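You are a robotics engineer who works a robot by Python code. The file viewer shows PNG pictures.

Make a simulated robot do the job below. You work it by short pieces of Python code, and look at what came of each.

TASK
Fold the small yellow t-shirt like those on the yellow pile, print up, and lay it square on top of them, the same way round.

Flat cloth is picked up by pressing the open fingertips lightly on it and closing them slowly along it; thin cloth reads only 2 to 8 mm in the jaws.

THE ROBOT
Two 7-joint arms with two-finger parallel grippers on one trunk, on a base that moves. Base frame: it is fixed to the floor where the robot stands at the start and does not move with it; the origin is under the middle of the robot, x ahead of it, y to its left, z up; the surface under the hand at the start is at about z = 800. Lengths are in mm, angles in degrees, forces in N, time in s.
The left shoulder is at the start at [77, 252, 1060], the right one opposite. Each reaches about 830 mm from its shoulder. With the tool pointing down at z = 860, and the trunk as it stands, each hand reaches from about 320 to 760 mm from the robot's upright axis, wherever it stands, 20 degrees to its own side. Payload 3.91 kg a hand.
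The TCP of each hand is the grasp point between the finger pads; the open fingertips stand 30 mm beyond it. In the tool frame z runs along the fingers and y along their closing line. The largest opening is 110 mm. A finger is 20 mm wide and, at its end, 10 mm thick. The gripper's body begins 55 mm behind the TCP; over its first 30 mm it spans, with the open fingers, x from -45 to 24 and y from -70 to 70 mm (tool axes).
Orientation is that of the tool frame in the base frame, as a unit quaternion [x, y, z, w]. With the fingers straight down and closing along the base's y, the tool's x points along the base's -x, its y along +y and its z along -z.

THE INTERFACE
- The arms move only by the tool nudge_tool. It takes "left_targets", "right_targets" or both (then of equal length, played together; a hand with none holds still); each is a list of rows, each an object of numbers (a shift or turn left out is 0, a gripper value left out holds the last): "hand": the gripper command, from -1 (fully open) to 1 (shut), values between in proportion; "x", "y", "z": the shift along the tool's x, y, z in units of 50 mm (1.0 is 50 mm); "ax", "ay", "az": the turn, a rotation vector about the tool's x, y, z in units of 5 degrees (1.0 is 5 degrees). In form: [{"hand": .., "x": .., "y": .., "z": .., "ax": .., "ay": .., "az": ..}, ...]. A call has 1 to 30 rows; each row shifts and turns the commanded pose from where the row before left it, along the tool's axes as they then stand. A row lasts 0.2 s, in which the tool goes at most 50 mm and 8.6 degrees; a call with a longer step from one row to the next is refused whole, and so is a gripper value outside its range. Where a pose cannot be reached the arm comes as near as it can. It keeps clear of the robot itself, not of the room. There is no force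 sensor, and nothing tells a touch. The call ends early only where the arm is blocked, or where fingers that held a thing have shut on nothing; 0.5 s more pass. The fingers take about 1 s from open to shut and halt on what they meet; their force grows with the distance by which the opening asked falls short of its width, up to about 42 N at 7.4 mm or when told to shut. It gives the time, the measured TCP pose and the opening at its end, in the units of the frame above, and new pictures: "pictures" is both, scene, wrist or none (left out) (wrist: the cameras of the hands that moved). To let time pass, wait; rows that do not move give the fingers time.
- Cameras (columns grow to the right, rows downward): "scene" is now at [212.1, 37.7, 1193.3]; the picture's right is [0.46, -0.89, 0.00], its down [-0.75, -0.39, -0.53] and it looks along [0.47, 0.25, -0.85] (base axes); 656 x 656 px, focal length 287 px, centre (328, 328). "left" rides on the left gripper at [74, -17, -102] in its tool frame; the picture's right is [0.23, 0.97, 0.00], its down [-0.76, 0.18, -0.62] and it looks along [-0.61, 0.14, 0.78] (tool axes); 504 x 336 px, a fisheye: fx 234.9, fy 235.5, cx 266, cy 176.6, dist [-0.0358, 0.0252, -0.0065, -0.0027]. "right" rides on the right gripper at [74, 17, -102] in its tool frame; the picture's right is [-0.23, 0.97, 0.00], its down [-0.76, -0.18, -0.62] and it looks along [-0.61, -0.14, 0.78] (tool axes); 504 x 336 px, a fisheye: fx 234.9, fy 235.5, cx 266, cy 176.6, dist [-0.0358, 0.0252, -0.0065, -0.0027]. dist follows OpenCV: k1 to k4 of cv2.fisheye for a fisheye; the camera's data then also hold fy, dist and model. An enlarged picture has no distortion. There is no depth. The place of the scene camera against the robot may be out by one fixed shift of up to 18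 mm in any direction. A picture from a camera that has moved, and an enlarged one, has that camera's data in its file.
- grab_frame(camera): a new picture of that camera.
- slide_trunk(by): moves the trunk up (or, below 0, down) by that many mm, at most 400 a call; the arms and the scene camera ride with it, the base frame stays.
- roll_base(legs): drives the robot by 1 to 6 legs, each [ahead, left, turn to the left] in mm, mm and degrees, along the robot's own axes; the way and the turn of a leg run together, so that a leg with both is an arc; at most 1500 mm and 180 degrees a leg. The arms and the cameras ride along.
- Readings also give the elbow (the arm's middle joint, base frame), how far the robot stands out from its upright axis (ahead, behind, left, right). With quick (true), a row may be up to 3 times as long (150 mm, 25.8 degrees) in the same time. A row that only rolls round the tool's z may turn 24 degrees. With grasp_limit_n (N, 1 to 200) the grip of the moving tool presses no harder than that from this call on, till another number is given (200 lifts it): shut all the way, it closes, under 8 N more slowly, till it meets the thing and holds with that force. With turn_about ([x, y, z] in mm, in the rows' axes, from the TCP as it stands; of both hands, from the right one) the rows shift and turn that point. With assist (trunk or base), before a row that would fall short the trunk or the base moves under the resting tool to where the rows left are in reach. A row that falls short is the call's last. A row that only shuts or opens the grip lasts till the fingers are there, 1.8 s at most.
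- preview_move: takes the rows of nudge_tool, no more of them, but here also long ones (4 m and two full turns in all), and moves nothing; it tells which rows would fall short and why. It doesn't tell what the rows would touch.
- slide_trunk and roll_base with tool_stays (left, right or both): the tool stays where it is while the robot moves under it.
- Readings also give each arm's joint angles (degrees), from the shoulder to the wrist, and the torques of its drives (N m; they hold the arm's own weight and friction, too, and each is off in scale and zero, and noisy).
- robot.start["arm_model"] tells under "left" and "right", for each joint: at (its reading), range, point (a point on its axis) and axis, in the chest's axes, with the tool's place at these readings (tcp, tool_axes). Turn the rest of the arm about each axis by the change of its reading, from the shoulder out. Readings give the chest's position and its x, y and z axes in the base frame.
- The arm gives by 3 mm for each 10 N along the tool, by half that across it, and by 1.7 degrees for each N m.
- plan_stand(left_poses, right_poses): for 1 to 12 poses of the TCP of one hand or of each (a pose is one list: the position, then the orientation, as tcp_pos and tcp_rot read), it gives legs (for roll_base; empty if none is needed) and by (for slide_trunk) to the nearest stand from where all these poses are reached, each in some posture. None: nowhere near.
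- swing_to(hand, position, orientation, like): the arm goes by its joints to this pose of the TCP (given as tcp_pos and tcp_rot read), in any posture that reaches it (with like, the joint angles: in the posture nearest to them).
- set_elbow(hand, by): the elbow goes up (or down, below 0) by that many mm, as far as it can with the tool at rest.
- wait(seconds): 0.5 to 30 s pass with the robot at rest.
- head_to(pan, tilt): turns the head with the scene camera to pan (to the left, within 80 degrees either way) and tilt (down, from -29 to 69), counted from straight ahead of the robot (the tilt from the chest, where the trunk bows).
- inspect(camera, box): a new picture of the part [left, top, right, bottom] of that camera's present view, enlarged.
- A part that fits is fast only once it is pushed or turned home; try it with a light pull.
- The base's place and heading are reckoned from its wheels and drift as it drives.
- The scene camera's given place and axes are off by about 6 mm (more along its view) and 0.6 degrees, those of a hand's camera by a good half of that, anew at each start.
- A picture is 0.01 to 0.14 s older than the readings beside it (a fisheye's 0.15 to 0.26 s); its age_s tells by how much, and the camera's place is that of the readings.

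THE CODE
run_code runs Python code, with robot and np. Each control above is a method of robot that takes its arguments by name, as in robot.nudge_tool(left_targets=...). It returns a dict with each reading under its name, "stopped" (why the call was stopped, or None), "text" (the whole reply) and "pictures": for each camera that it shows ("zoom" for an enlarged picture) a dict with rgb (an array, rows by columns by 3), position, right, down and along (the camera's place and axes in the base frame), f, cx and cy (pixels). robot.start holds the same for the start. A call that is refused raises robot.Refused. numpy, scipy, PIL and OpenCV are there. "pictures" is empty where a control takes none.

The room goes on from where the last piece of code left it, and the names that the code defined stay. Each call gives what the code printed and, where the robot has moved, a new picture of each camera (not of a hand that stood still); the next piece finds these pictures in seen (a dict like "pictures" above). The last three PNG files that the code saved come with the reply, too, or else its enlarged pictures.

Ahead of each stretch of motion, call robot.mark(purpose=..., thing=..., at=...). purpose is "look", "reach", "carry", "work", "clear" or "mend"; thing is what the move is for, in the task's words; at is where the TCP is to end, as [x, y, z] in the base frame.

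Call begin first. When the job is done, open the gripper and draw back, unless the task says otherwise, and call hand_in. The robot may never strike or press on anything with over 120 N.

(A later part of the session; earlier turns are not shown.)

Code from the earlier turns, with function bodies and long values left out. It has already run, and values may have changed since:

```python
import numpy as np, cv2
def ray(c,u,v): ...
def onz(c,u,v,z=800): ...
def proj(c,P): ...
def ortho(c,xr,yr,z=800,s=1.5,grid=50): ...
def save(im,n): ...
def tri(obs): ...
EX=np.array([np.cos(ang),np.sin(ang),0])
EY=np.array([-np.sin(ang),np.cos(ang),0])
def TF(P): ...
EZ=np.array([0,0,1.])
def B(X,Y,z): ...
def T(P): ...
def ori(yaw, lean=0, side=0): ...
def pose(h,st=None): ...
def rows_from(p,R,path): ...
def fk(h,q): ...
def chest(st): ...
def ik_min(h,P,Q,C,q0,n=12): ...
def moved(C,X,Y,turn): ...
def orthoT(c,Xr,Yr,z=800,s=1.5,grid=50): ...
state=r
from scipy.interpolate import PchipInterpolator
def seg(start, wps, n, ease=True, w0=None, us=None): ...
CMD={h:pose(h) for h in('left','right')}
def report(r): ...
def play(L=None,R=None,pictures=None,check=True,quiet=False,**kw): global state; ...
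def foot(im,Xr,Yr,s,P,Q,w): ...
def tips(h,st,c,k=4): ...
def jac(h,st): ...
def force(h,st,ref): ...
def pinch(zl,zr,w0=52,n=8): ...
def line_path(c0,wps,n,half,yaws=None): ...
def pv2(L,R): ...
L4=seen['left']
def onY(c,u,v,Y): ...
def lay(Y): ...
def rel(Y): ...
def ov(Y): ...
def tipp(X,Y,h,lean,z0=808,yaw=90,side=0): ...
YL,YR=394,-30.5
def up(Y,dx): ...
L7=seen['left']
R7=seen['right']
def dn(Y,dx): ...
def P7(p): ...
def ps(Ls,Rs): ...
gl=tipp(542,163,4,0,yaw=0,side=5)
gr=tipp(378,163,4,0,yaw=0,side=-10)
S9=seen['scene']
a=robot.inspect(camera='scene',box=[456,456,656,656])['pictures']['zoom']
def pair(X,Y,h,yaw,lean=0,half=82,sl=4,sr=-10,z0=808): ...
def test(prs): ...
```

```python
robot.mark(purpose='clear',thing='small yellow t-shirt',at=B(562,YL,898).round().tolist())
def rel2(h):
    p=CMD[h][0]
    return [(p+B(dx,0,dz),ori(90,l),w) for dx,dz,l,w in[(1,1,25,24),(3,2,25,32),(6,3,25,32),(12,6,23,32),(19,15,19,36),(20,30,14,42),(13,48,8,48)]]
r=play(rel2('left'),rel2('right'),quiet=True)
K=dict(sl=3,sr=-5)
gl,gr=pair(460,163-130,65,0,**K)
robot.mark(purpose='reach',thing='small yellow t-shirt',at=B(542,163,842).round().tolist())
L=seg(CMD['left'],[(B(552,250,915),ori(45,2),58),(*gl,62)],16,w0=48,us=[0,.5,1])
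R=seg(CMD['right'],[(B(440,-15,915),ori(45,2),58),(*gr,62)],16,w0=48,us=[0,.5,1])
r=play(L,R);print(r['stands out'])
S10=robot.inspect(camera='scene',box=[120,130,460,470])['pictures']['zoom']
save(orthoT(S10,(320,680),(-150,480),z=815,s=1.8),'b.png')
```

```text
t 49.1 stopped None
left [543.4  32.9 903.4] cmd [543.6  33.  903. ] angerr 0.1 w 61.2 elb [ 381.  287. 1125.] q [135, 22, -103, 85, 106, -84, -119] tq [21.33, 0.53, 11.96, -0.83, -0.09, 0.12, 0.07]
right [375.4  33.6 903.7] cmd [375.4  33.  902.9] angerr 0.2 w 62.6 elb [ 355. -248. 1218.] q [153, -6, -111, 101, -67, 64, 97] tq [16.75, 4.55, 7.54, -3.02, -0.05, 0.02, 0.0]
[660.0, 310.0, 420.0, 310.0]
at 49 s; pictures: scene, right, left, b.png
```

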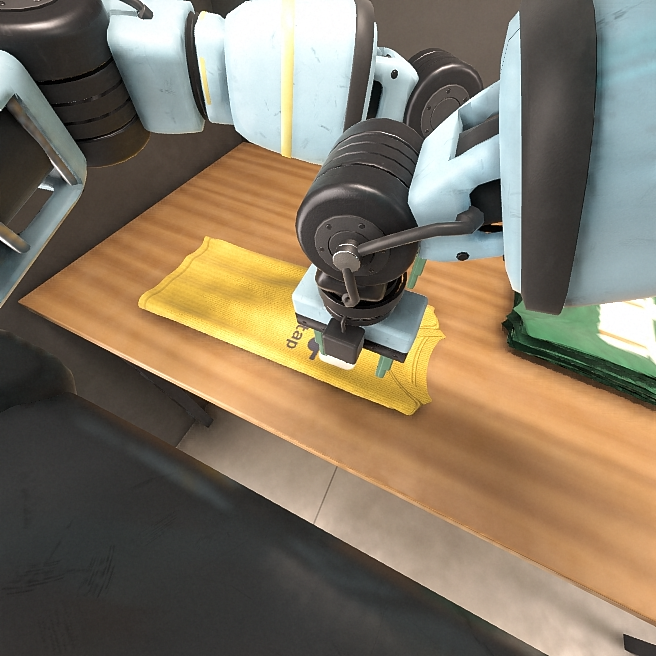

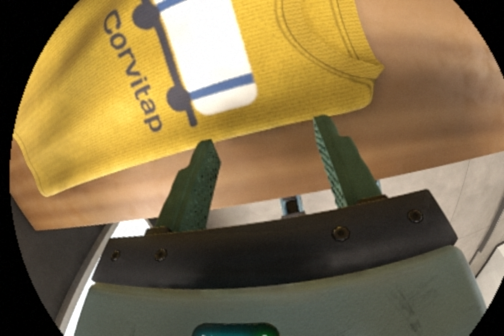

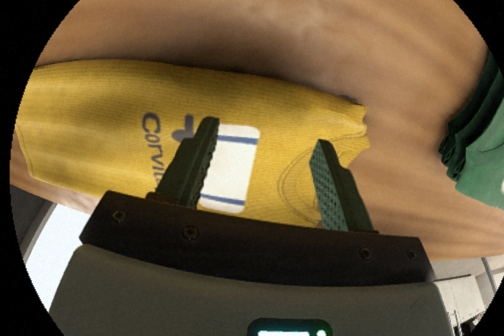

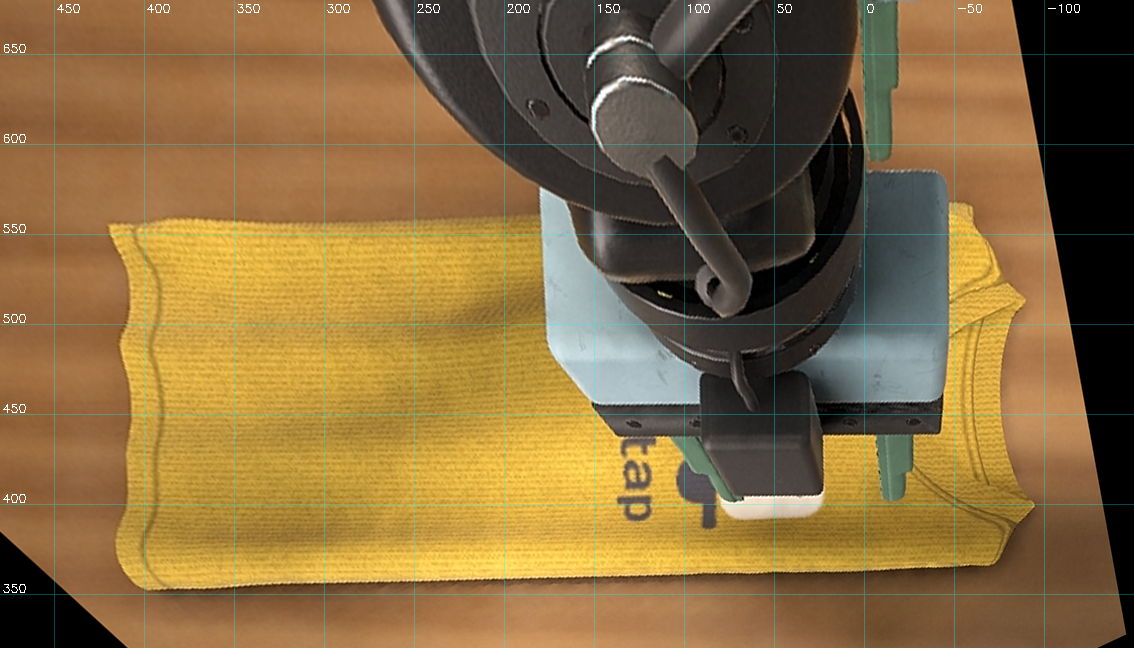

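```python
L10=seen['left'];R10=seen['right']
r=robot.roll_base(legs=[[0,130,0]]);state=r
CMD={h:pose(h) for h in('left','right')}
report(r);print(r['robot x, y, heading'])
L11=robot.grab_frame(camera='left')['pictures']['left'];R11=robot.grab_frame(camera='right')['pictures']['right']
Xr,Yr=(320,620),(-120,450)
a=foot(orthoT(L11,Xr,Yr,z=818,s=2),Xr,Yr,2,*CMD['left'],62)
b=foot(orthoT(R11,Xr,Yr,z=818,s=2),Xr,Yr,2,*CMD['right'],62)
save(np.vstack([a,b]),'b.png')
```

```text
t 51.0 stopped None
left [543.6 159.2 903.4] cmd [543.6 159.2 903.4] angerr 0.0 w 61.2 elb [ 382.  414. 1125.] q [135, 22, -103, 85, 106, -84, -119] tq [22.15, -0.12, 11.75, -1.47, 0.0, -0.06, -0.01]
right [375.7 160.2 903.7] cmd [375.7 160.2 903.7] angerr 0.0 w 62.6 elb [ 354. -121. 1218.] q [153, -6, -111, 101, -66, 64, 97] tq [15.91, 4.88, 7.65, -2.34, -0.05, 0.1, 0.03]
[0.2, 63.7, -10.4]
at 51 s; pictures: scene, right, left, b.png
```

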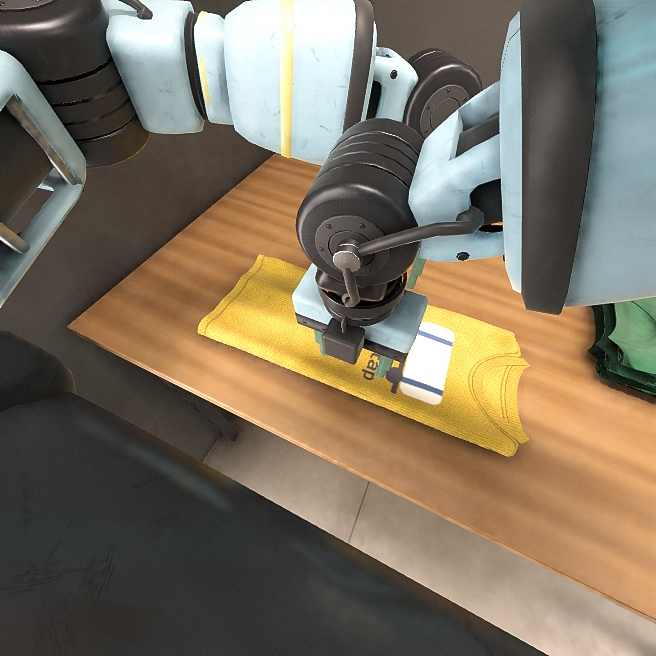

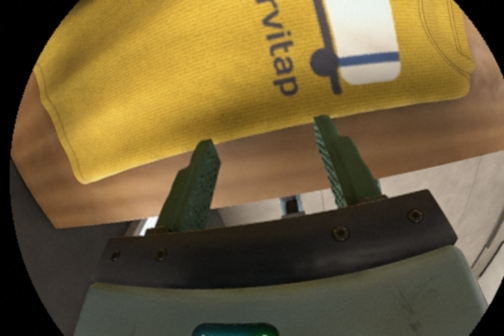

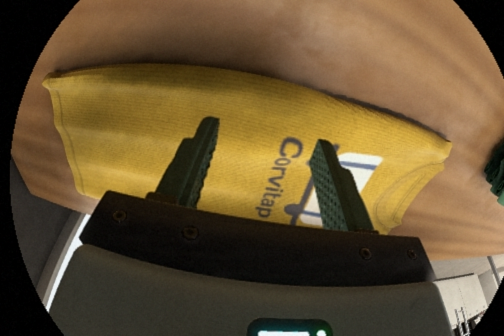

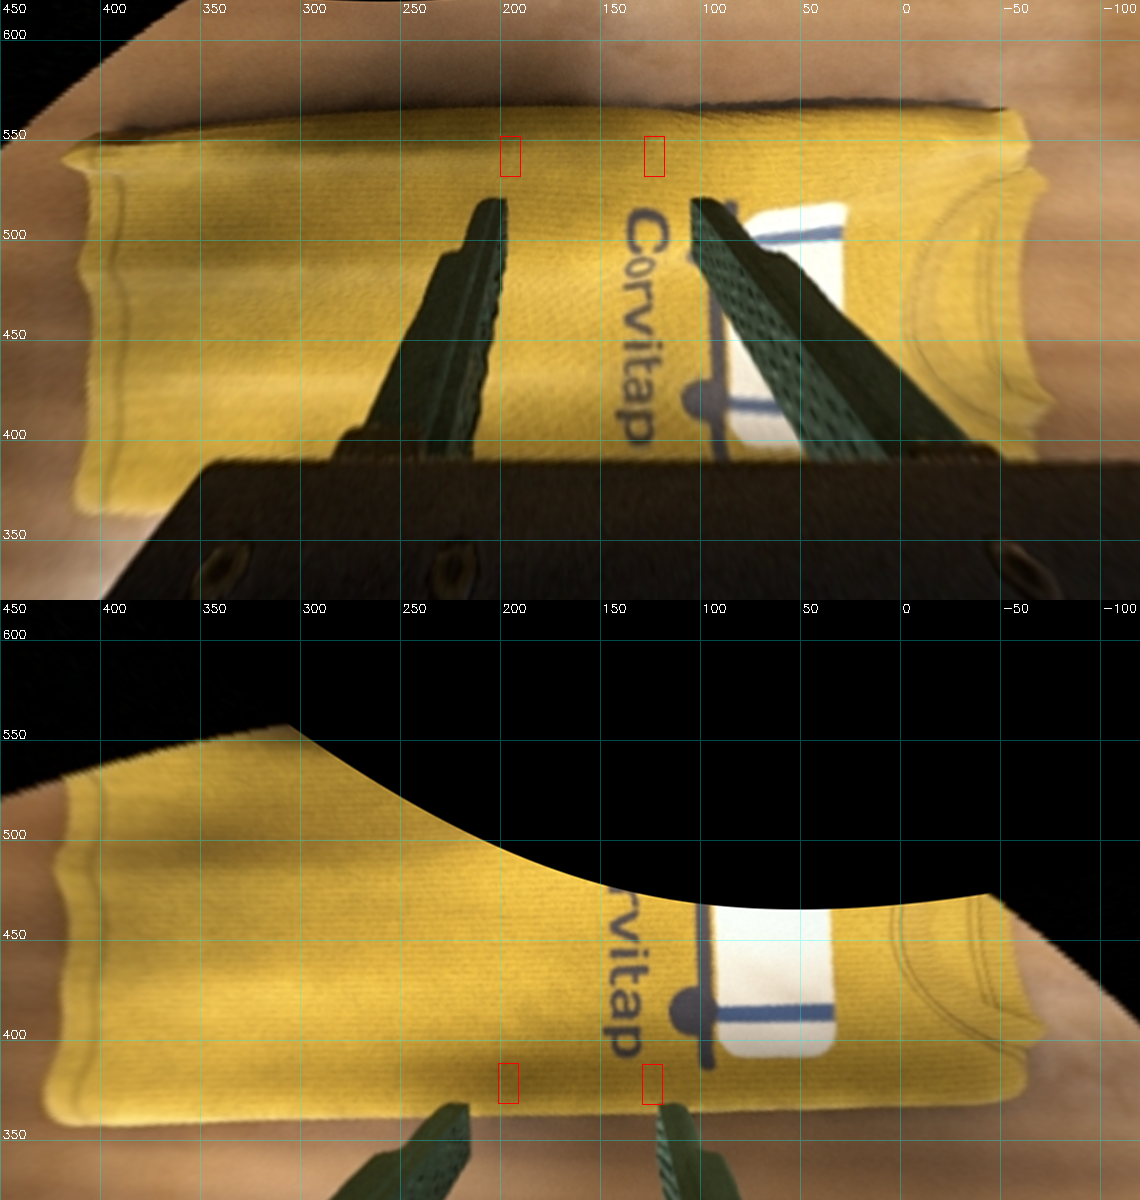

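```python
gl=tipp(546,167,0.3,0,yaw=1,side=3);gr=tipp(378,173,-1.5,0,yaw=1,side=-5)
r=play(seg(CMD['left'],[(gl[0]+16*EZ,gl[1]),gl],9,us=[0,.55,1]),seg(CMD['right'],[(gr[0]+16*EZ,gr[1]),gr],9,us=[0,.55,1]))
```

```text
t 53.4 stopped None
left [547.2 167.9 839.2] cmd [547.6 167.  838.3] angerr 0.2 w 61.2 elb [ 387.  417. 1090.] q [129, 22, -106, 85, 100, -79, -119] tq [20.81, -0.21, 10.57, -0.57, -0.09, 0.06, -0.02]
right [375.7 174.  837.9] cmd [375.4 173.  836.4] angerr 0.1 w 59.5 elb [ 377. -106. 1157.] q [142, -9, -112, 98, -78, 64, 101] tq [15.35, 2.49, 7.24, -1.07, 0.15, 0.16, 0.06]
at 53 s; pictures: scene, right, left
```

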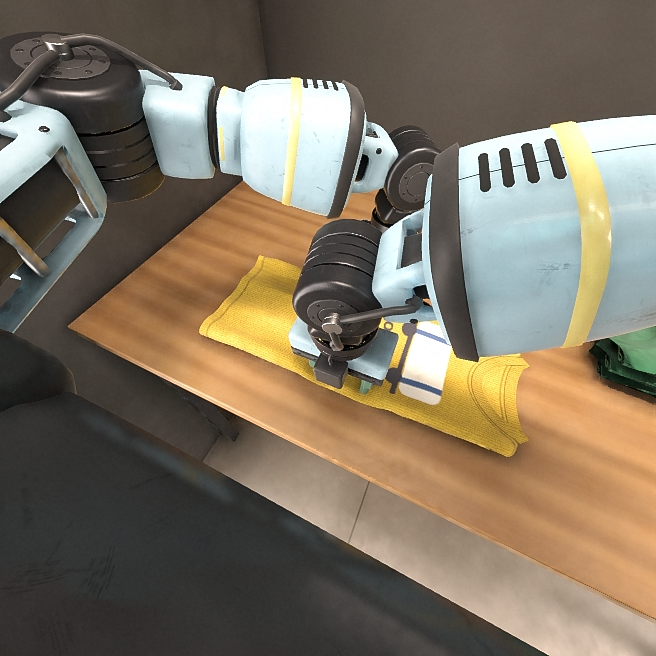

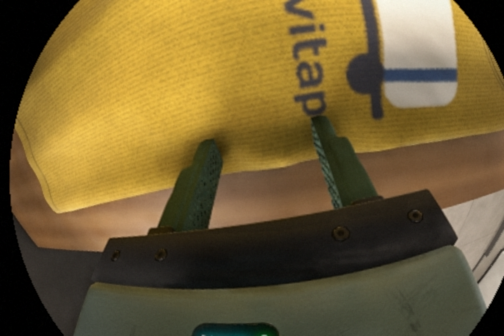

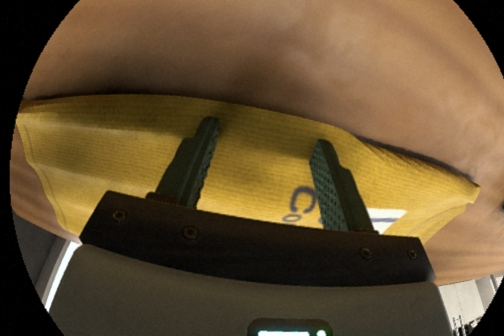

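```python
r=pinch(836.6,835.3,w0=60,n=10)
a=robot.inspect(camera='left',box=[170,50,370,250])['pictures']['zoom'];b=robot.inspect(camera='right',box=[170,40,370,240])['pictures']['zoom']
save(np.clip((np.hstack([a['rgb'],b['rgb']])/255.)**.7*255,0,255).astype(np.uint8),'a.png')
c=robot.inspect(camera='scene',box=[200,230,520,480])['pictures']['zoom'];save(c['rgb'],'b.png')
```

```text
t 62.3 stopped None
left [547.3 167.2 838.8] cmd [547.6 167.  836.6] angerr 0.3 w 7.2 elb [ 387.  416. 1090.] q [129, 22, -106, 85, 100, -79, -118] tq [20.16, 0.05, 9.63, -0.77, -0.28, 0.03, -0.04]
right [375.2 174.4 837.7] cmd [375.4 173.  835.3] angerr 0.4 w 7.3 elb [ 377. -106. 1156.] q [142, -9, -112, 98, -78, 64, 101] tq [14.77, 1.94, 7.14, -1.12, 0.09, 0.04, -0.01]
at 62 s; pictures: scene, right, left, a.png, b.png
```

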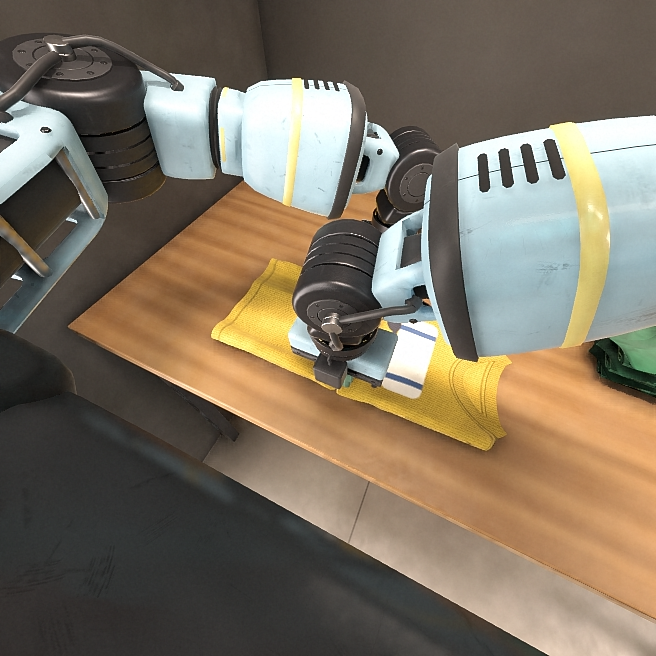

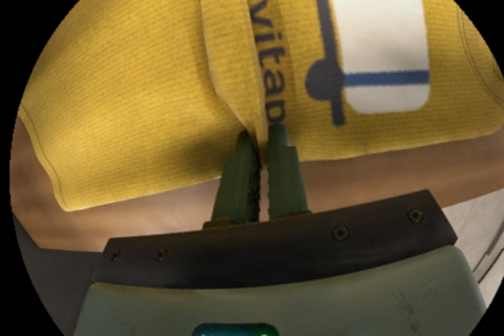

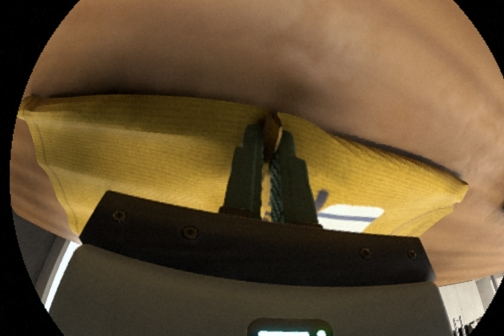

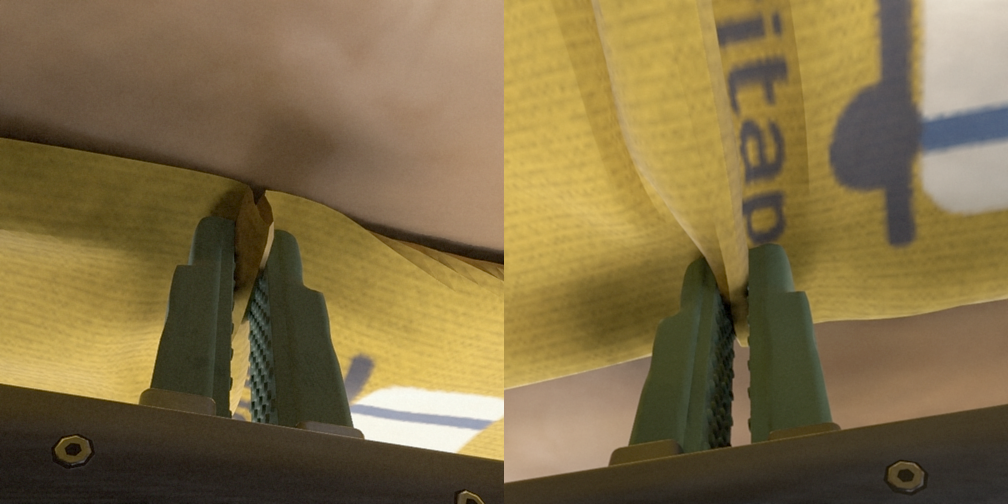

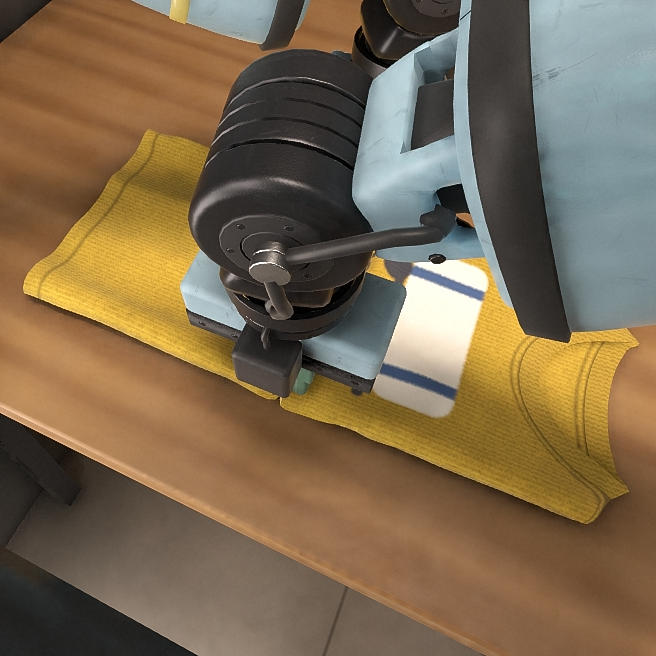

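```python
OFF=B(-4,7,-1.5)
def pair2(X,Y,h,yaw,lean=0,half=82):
    a_,b_=pair(X,Y,h,yaw,lean,half=half,**K);return a_,(b_[0]+OFF,b_[1])
robot.mark(purpose='work',thing='small yellow t-shirt',at=B(546,167,1120).round().tolist())
gl,gr=pair2(464,166.5,190,0.5)
r=play(seg(CMD['left'],[gl],14),seg(CMD['right'],[gr],14))
r=robot.slide_trunk(by=90);state=r
CMD={h:pose(h) for h in('left','right')};report(r);print(r['chest position'],r['chest axes'])
```

```text
t 65.6 stopped None
left [ 546.9  167.5 1028.2] cmd [ 547.6  167.2 1028. ] angerr 0.3 w 7.2 elb [ 366.  407. 1182.] q [146, 21, -98, 78, 113, -97, -123] tq [21.27, -0.17, 10.86, -2.14, -0.03, 0.02, -0.06]
right [ 375.3  174.2 1026.9] cmd [ 375.4  172.8 1026.4] angerr 0.3 w 7.1 elb [ 351. -134. 1229.] q [153, -4, -93, 92, -64, 85, 93] tq [16.3, 4.54, 8.29, -2.91, -0.05, 0.13, 0.02]
t 67.3 stopped None
left [ 547.5  168.3 1116.2] cmd [ 547.5  168.3 1116.2] angerr 0.0 w 7.2 elb [ 377.  389. 1185.] q [120, 17, -68, 73, 90, -115, -122] tq [22.89, -0.43, 10.88, 0.83, 0.11, -0.06, -0.04]
right [ 376.3  174.4 1115. ] cmd [ 376.3  174.4 1115. ] angerr 0.0 w 7.1 elb [ 351. -134. 1289.] q [140, -4, -88, 89, -70, 91, 93] tq [16.97, 4.25, 9.22, -2.24, 0.01, 0.13, 0.07]
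[44.8, 60.3, 1159.3] [[0.8879, -0.1634, -0.4301], [0.1809, 0.9835, -0.0002], [0.4231, -0.0776, 0.9028]]
at 67 s; pictures: scene, right, left
```

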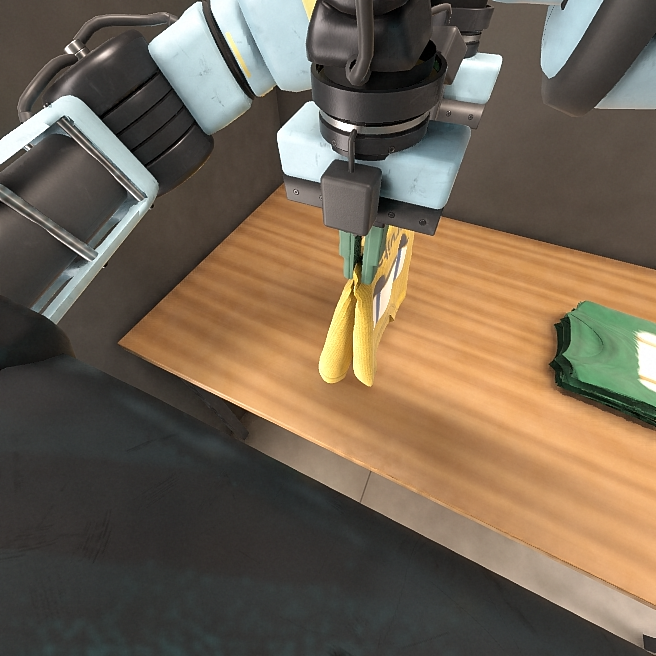

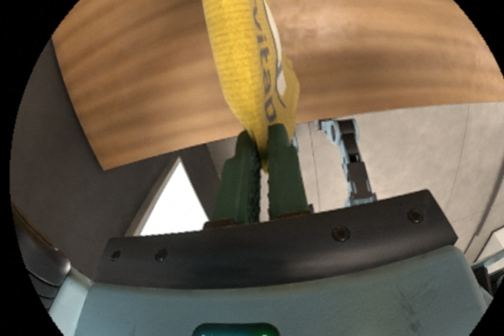

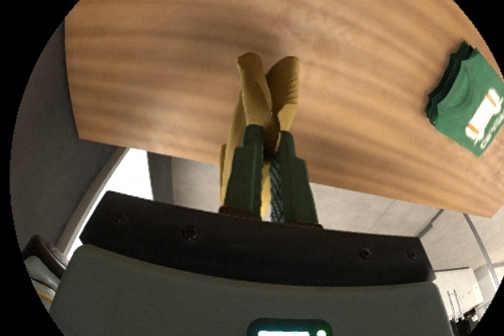

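```python
a=robot.inspect(camera='left',box=[190,20,350,180])['pictures']['zoom']
save(np.clip((a['rgb']/255.)**.7*255,0,255).astype(np.uint8),'a.png')
c=robot.inspect(camera='scene',box=[280,220,460,400])['pictures']['zoom'];save(c['rgb'],'b.png')
bY=T(np.r_[state['robot x, y, heading'][:2],0])[1];print(bY)
def smooth_pairs(keys,n):
    # keys: rows of (X,Y,h,yaw,lean); returns both hands' paths on a rigid pair
    k=np.array(keys,float);d=np.linalg.norm(np.diff(k,axis=0)*[1,1,1,1.5,1.5],axis=1);u=np.r_[0,np.cumsum(d)]/d.sum()
    f=PchipInterpolator(u,k);Ls,Rs=[],[]
    for i in range(1,n+1):
        x=i/n;x=min(1.,.4*x+.6*(.5-.5*np.cos(np.pi*x)))
        a_,b_=pair2(*f(x));Ls.append(a_);Rs.append(b_)
    return Ls,Rs
for Xe,le in((490,-35),(510,-40),(540,-42)):
    keys=[(464,167,278,.5,0),(475,130,285,45,le*.4),(Xe,bY,290,90,le)]
    Ls,Rs=smooth_pairs(keys,22)
    ex=[pair2(850,bY,275,90,-60),pair2(735,bY,160,90,-50),pair2(630,bY,45,90,-40)]
    print(Xe,pv2(Ls+[e[0] for e in ex],Rs+[e[1] for e in ex])[:400])
```

```text
63.21906009986828
490 every row is in reach
510 every row is in reach
540 every row is in reach
at 69 s; pictures: scene, a.png, b.png
```

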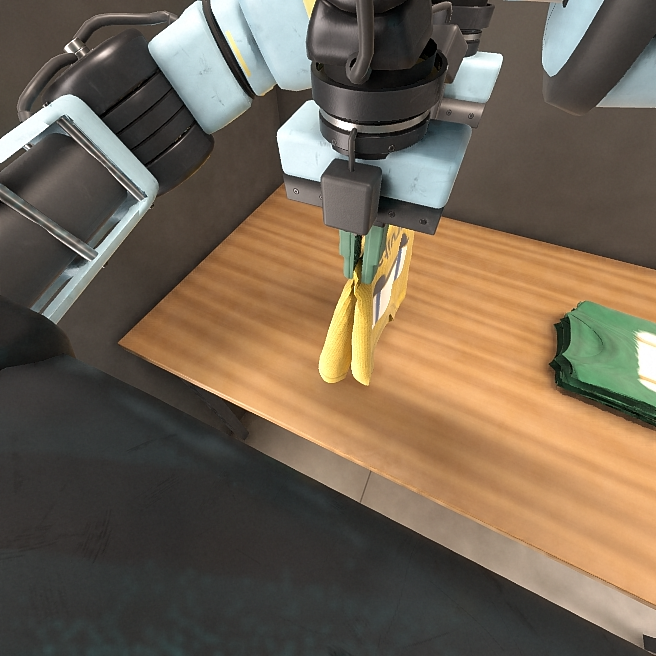

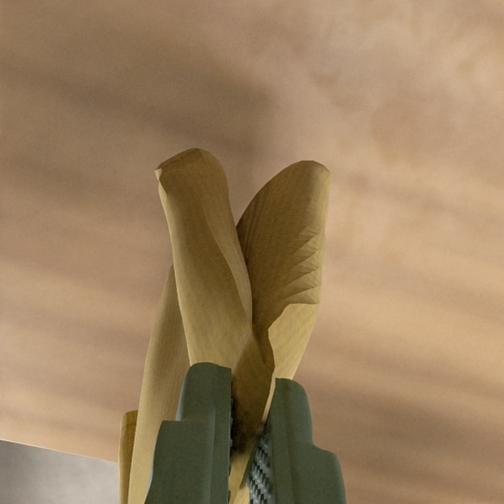

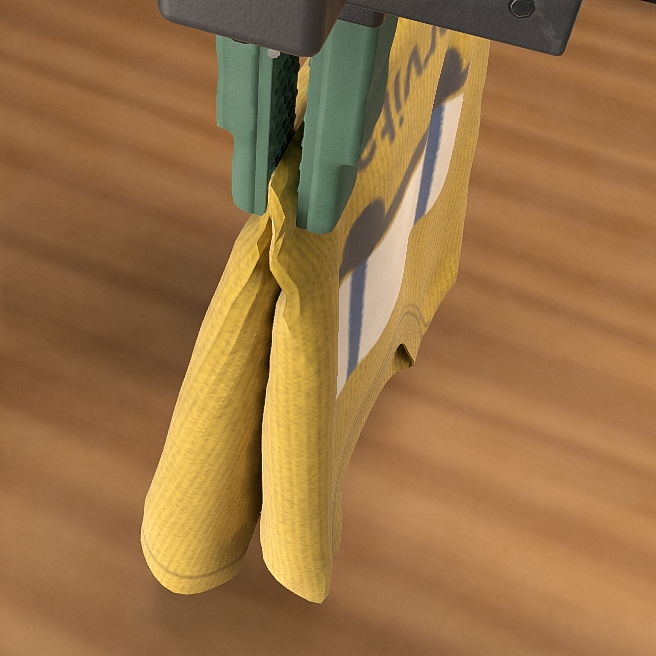

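```python
keys=[(464,167,278,.5,0),(470,145,292,45,-14),(475,bY+55,305,90,-35)]
Ls,Rs=smooth_pairs(keys,20)
for dX,rel_ in((40,-120),(70,-120),(70,-150),(100,-150),(40,-80)):
    y=bY+rel_
    ex=[pair2(660-dX,bY+rel_/2,305,90,-50),pair2(855-dX,y,280,90,-60),pair2(845-dX,y,250,90,-60),pair2(735-dX,y,160,90,-50),pair2(630-dX,y,45,90,-40),pair2(590-dX,y,60,90,-40),pair2(520-dX,y,150,90,-35)]
    print(dX,rel_,pv2(Ls+[e[0] for e in ex],Rs+[e[1] for e in ex])[:300])
```

```text
40 -120 every row is in reach
70 -120 every row is in reach
70 -150 every row is in reach
100 -150 right hand would fall short: row 27 (row 27: joint 4 at its end (1 is at the shoulder); short by 29.0 mm and 1.0 degrees; the last pose is in reach with the trunk moved by 50.0 mm; with assist the robot looks for a place from which the rows are in reach)
40 -80 every row is in reach
at 69 s; pictures: scene
```

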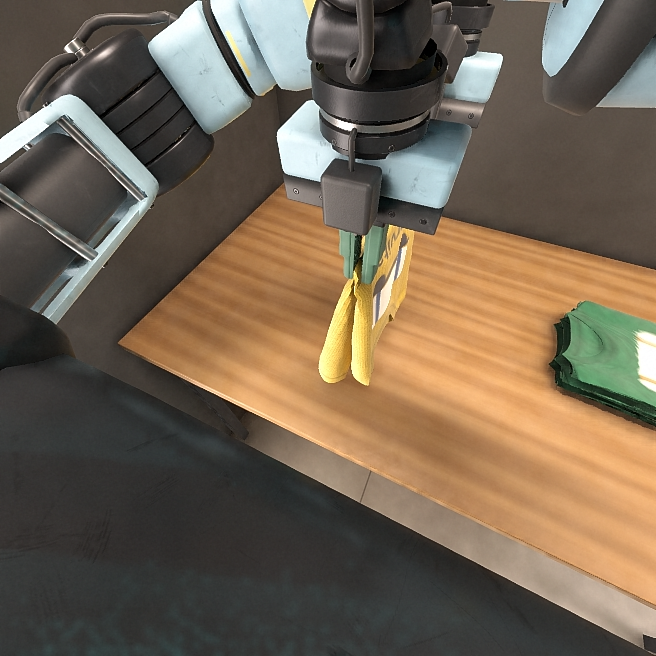

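```python
robot.mark(purpose='carry',thing='small yellow t-shirt',at=B(610,-626,875).round().tolist())
r=play(Ls,Rs);print(r['stands out'])
```

```text
t 73.7 stopped None
left [ 457.9  201.6 1139.3] cmd [ 457.8  201.8 1137.5] angerr 0.5 w 7.0 elb [ 307.  513. 1242.] q [134, 41, -82, 125, 79, -92, -7] tq [15.9, -0.79, 11.03, -2.41, -0.88, 0.11, -0.03]
right [ 452.8   39.7 1136.6] cmd [ 453.9   40.6 1136. ] angerr 0.1 w 7.0 elb [ 342. -285. 1280.] q [139, 22, -88, 117, -101, 87, 4] tq [17.23, 0.48, 9.17, -2.93, -0.65, 0.1, 0.03]
[490.0, 290.0, 520.0, 410.0]
at 74 s; pictures: scene, right, left
```

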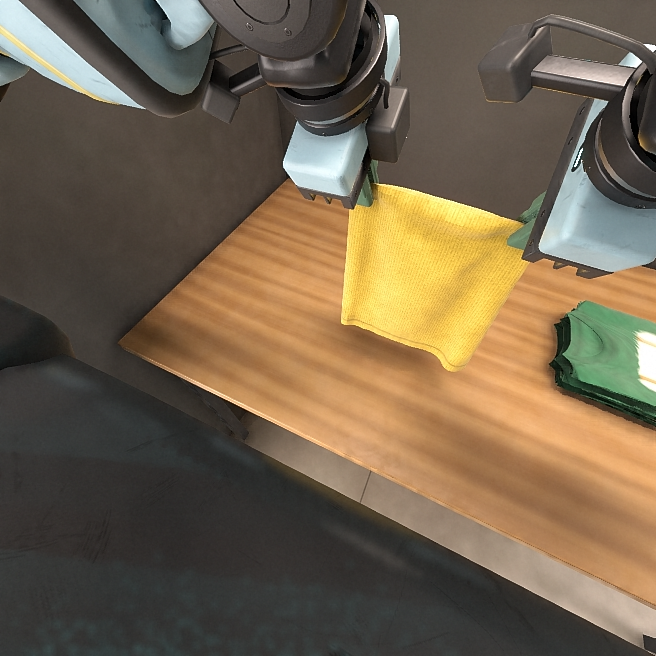

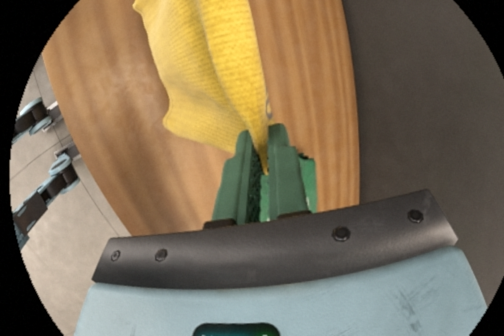

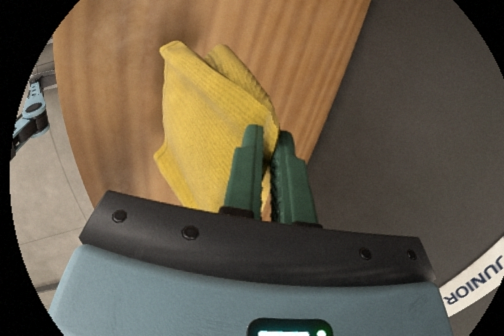

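```python
print('hem corners',tri([(seen['scene'],342,323),(seen['left'],163,47)]),tri([(seen['scene'],455,371),(seen['right'],166,124)]))
r=robot.roll_base(legs=[[55,-636,0]]);print(r['stopped'],r['robot x, y, heading'])
r=robot.head_to(pan=-12,tilt=52);state=r
CMD={h:pose(h) for h in('left','right')};report(r)
S12=r['pictures']['scene']
pc=proj(S12,B(724,-708,835));print(pc)
z6=robot.inspect(camera='scene',box=[int(pc[0]-95),int(pc[1]-85),int(pc[0]+95),int(pc[1]+105)])['pictures']['zoom'];save(z6['rgb'],'a.png')
L12=robot.grab_frame(camera='left')['pictures']['left'];R12=robot.grab_frame(camera='right')['pictures']['right']
save(np.hstack([orthoT(c,(540,900),(-860,-560),z=838,s=1.8) for c in (z6,R12,L12)]),'b.png')
```

```text
hem corners (array([485.7, 122.3, 883.9]), [1.9, 1.9]) (array([432.9, -56.5, 898.4]), [11.5, 11.5])
None [-62.8, -565.7, -11.1]
t 81.3 stopped None
left [ 508.6 -440.  1139.5] cmd [ 508.6 -440.  1139.5] angerr 0.0 w 7.0 elb [ 362. -126. 1242.] q [134, 41, -82, 125, 79, -92, -7] tq [16.27, -0.84, 10.89, -2.02, -0.92, 0.11, -0.02]
right [ 501.8 -601.4 1136.9] cmd [ 501.8 -601.4 1136.9] angerr 0.0 w 7.0 elb [ 385. -925. 1280.] q [139, 23, -88, 117, -101, 87, 4] tq [17.13, 0.91, 8.74, -2.79, -0.65, 0.02, 0.01]
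[331.22721313 281.26259172]
at 81 s; pictures: scene, right, left, a.png, b.png
```

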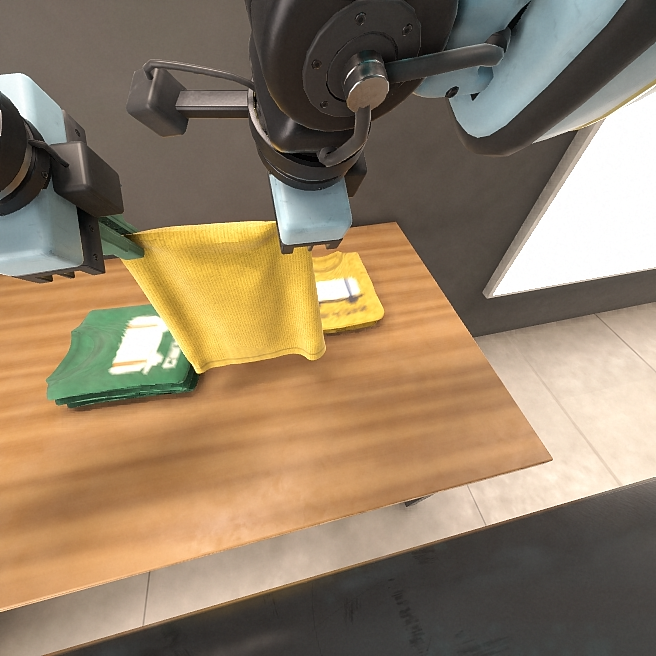

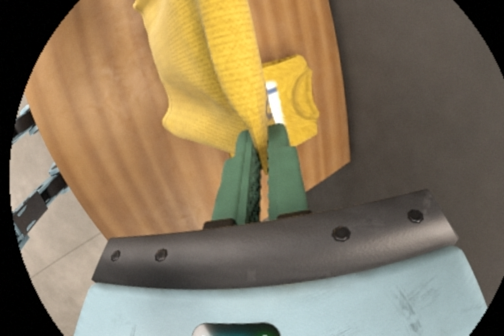

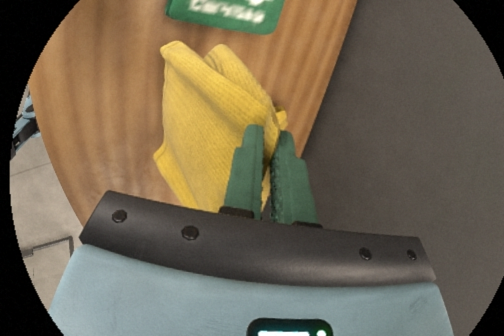

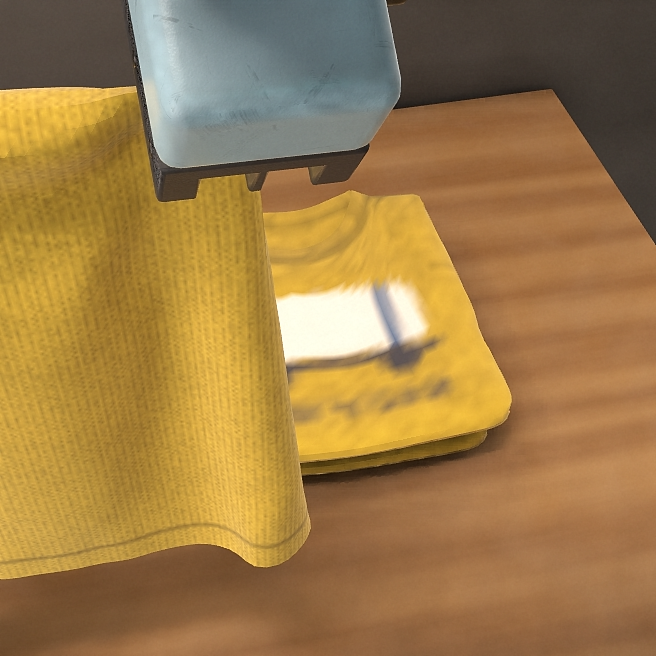

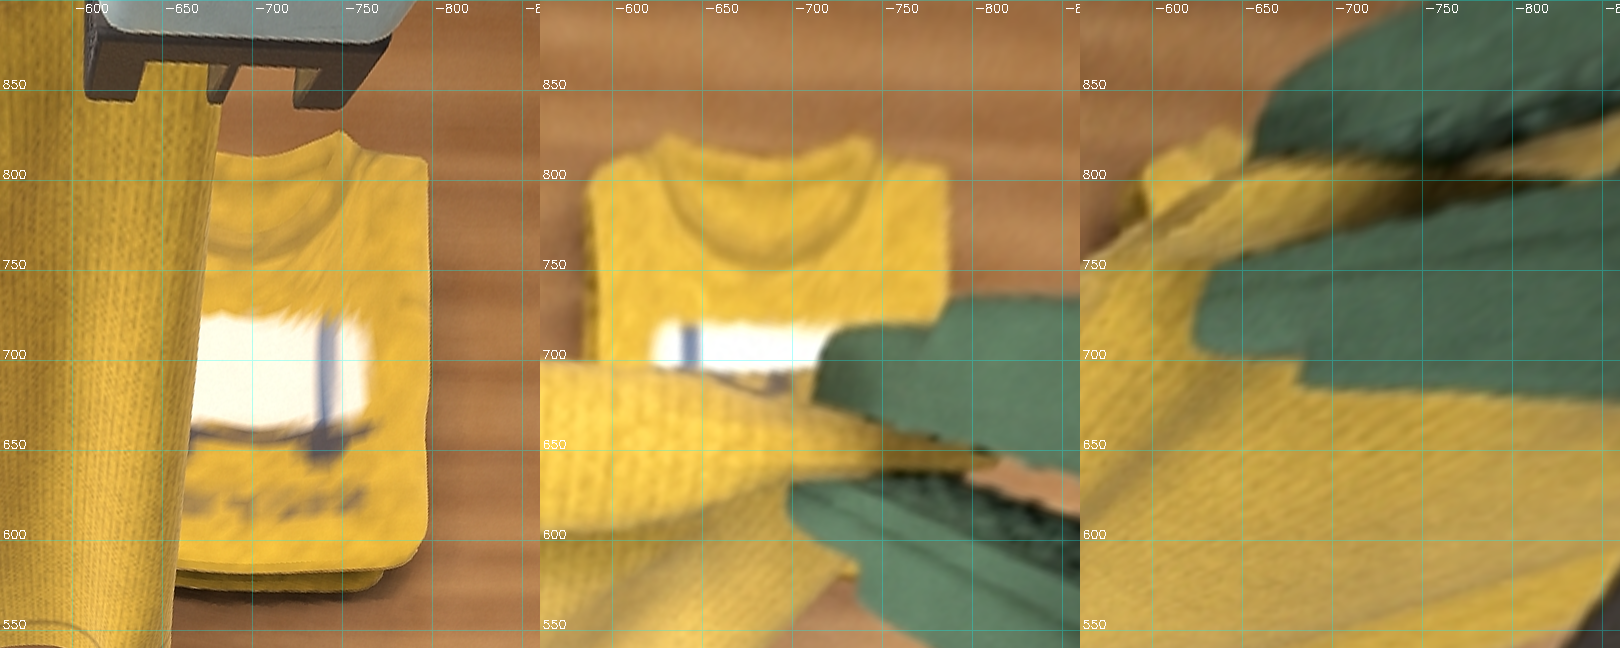

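```python
OFF=B(-3,8,-1.5)
YP=-696
tl=T(CMD['left'][0]+CMD['left'][1].apply([0,0,30]));tr=T(CMD['right'][0]+CMD['right'][1].apply([0,0,30])-OFF);c0=(tl+tr)/2;print(tl,tr)
keys=[(c0[0],c0[1],c0[2]-808,89.3,-35),(700,-645,300,90,-48),(830,YP+3,290,90,-58),(852,YP,278,90,-60)]
Ls,Rs=smooth_pairs(keys,24)
down=[(852,YP,278,90,-60),(836,YP,246,90,-59),(728,YP,153,90,-51),(660,YP,92,90,-45),(617,YP,48,90,-40)]
ex=[pair2(*k) for k in down[1:]]
print(pv2(Ls+[e[0] for e in ex],Rs+[e[1] for e in ex])[:400])
r=play(Ls,Rs)
robot.wait(seconds=0.6)
S13=robot.grab_frame(camera='scene')['pictures']['scene']
L13=robot.grab_frame(camera='left')['pictures']['left'];R13=robot.grab_frame(camera='right')['pictures']['right']
pc=proj(S13,B(780,YP,900))
z7=robot.inspect(camera='scene',box=[int(pc[0]-105),int(pc[1]-105),int(pc[0]+105),int(pc[1]+105)])['pictures']['zoom'];save(z7['rgb'],'a.png')
save(np.hstack([orthoT(c,(540,920),(-860,-540),z=838,s=1.6) for c in (z7,R13,L13)]),'b.png')
```

```text
[ 525.58833297 -441.85591495 1114.87347995] [ 522.04424154 -606.96664142 1113.9602452 ]
every row is in reach
t 86.5 stopped None
left [ 826.2 -611.7 1100.3] cmd [ 826.1 -612.4 1101. ] angerr 0.2 w 7.0 elb [ 424. -406. 1180.] q [121, -10, -93, 35, 49, -51, -30] tq [25.48, 0.77, 6.8, -0.16, -1.08, 0.41, 0.01]
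right [ 823.4 -772.9 1098.9] cmd [ 823.1 -772.6 1099.4] angerr 0.1 w 7.0 elb [ 399. -956. 1183.] q [122, 28, -94, 67, -126, 44, -37] tq [23.57, -0.02, 9.35, -0.37, -0.54, -0.55, 0.02]
at 88 s; pictures: scene, right, left, a.png, b.png
```

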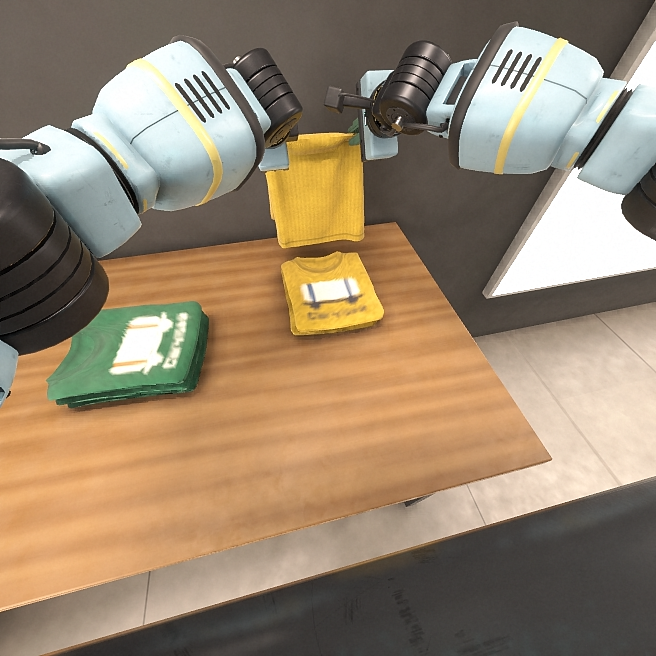

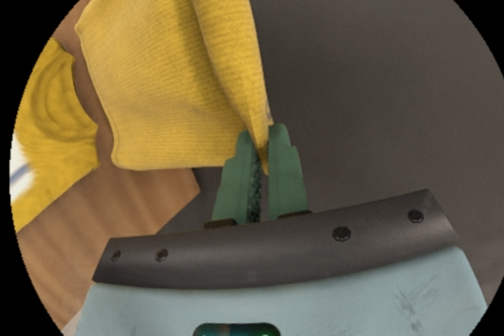

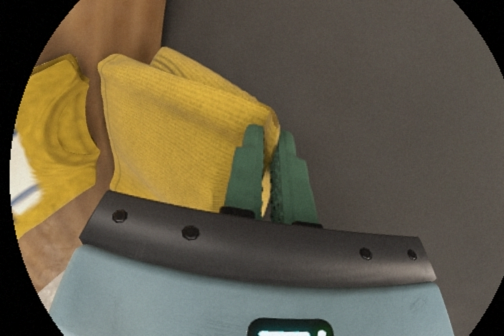

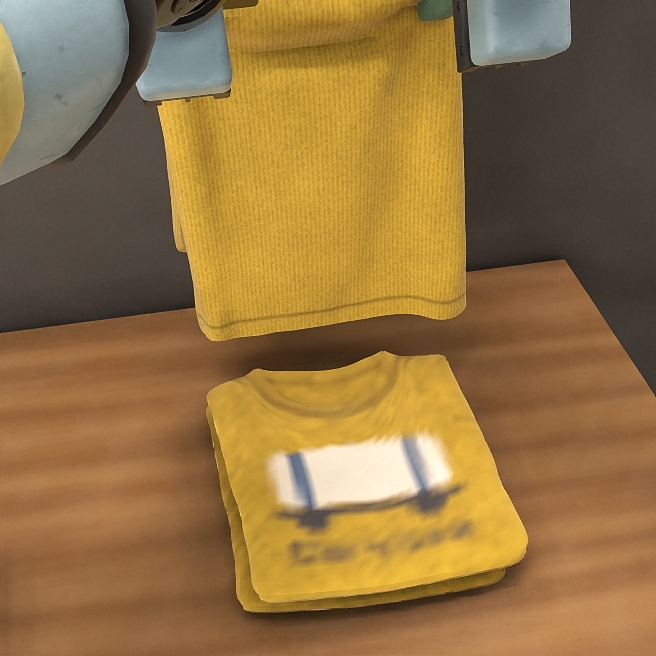

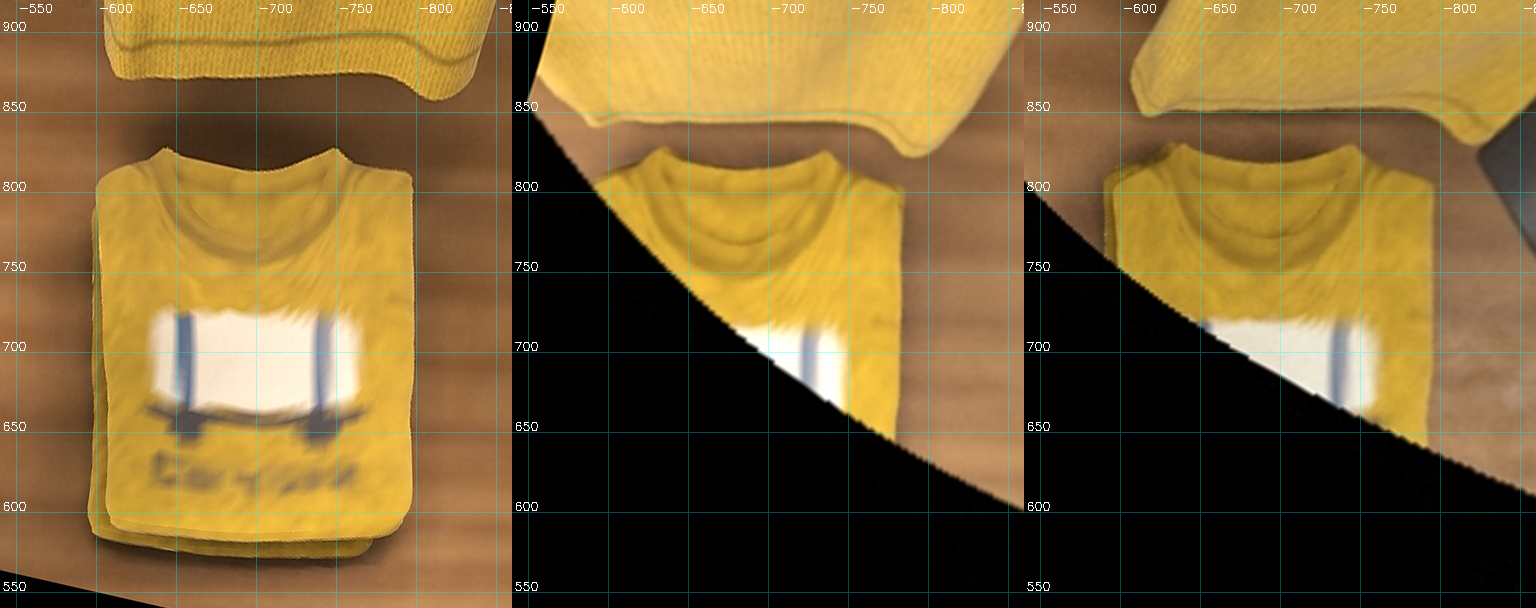

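```python
a=robot.inspect(camera='left',box=[60,10,260,210])['pictures']['zoom'];b=robot.inspect(camera='right',box=[50,0,270,200])['pictures']['zoom']
save(np.hstack([a['rgb'],b['rgb']]),'a.png')
for o_ in([(z7,215,340),(L13,101,63)],[(z7,450,318),(R13,116,165)],[(z7,182,250),(L13,165,47)]):
    P,e=tri(o_);print(T(P).round(),e)
def orthoX(c,X,Yr,Zr,s=1.6):
    Yg,Zg=np.meshgrid(np.arange(Yr[1],Yr[0],-1/s),np.arange(Zr[1],Zr[0],-1/s))
    P=X*EX+Yg[...,None]*EY+Zg[...,None]*EZ
    uv=proj(c,P).astype(np.float32);im=cv2.remap(np.ascontiguousarray(c['rgb']),uv[...,0]-.5,uv[...,1]-.5,cv2.INTER_CUBIC)
    for y in range(int(np.ceil(Yr[0]/50))*50,Yr[1],50):
        k=int((Yr[1]-y)*s);cv2.line(im,(k,0),(k,im.shape[0]),(0,200,200),1);cv2.putText(im,str(y),(k+2,12),0,.4,(255,255,255),1)
    for z in range(int(np.ceil(Zr[0]/50))*50,Zr[1],50):
        k=int((Zr[1]-z)*s);cv2.line(im,(0,k),(im.shape[1],k),(0,200,200),1);cv2.putText(im,str(z),(2,k-2),0,.4,(255,255,255),1)
    return im
save(orthoX(z7,848,(-860,-540),(800,1120),2),'b.png')
```

```text
[ 843. -612.  858.] [2.9, 2.9]
[ 815. -795.  870.] [5.3, 5.3]
[ 914. -599.  897.] [2.4, 2.4]
at 88 s; pictures: a.png, b.png
```

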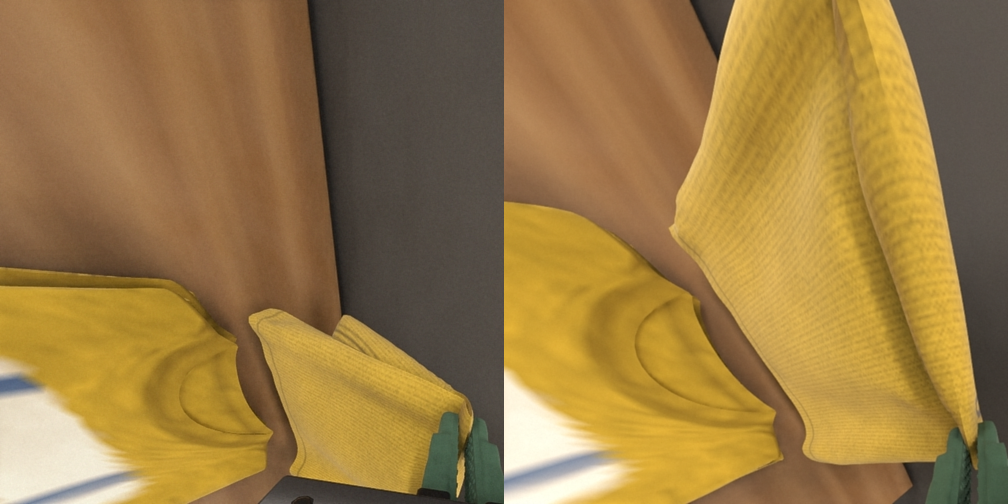

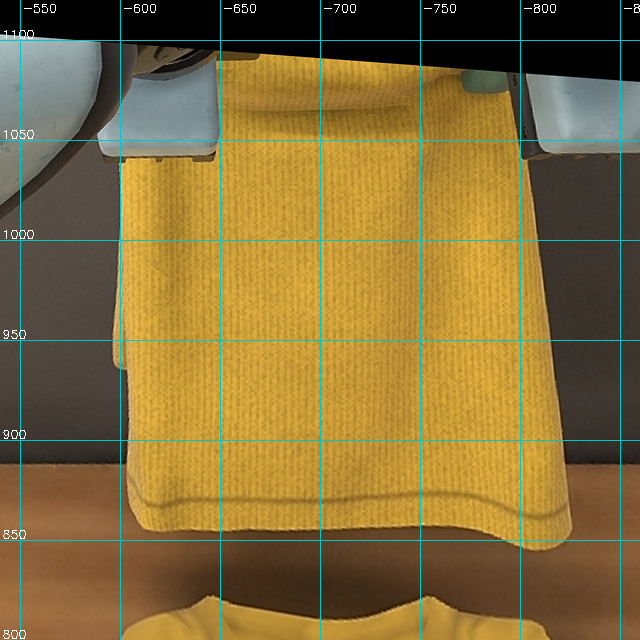

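```python
down=[(852,YP,278,90,-60),(846,YP+3,250,90,-59),(790,YP+3,203,90,-55),(728,YP+2,150,90,-51),(680,YP+1,108,90,-47)]
Ls,Rs=smooth_pairs(down,17)
r=play(Ls,Rs)
pc=proj(S13,B(740,YP,880))
z8=robot.inspect(camera='scene',box=[int(pc[0]-95),int(pc[1]-95),int(pc[0]+95),int(pc[1]+95)])['pictures']['zoom'];save(z8['rgb'],'a.png')
```

```text
t 91.8 stopped None
left [ 657.7 -611.3  936.2] cmd [ 658.1 -611.4  936.4] angerr 0.2 w 7.0 elb [ 436. -309. 1125.] q [112, 7, -100, 86, 39, -72, 1] tq [21.6, 0.09, 12.11, 0.07, -0.9, 0.17, -0.11]
right [ 655.4 -771.5  934.9] cmd [ 655.1 -771.6  934.9] angerr 0.3 w 7.0 elb [  348. -1038.  1129.] q [112, 45, -100, 107, -142, 57, -12] tq [19.2, -0.13, 10.02, 0.07, -0.45, -0.12, 0.04]
at 92 s; pictures: scene, right, left, a.png
```

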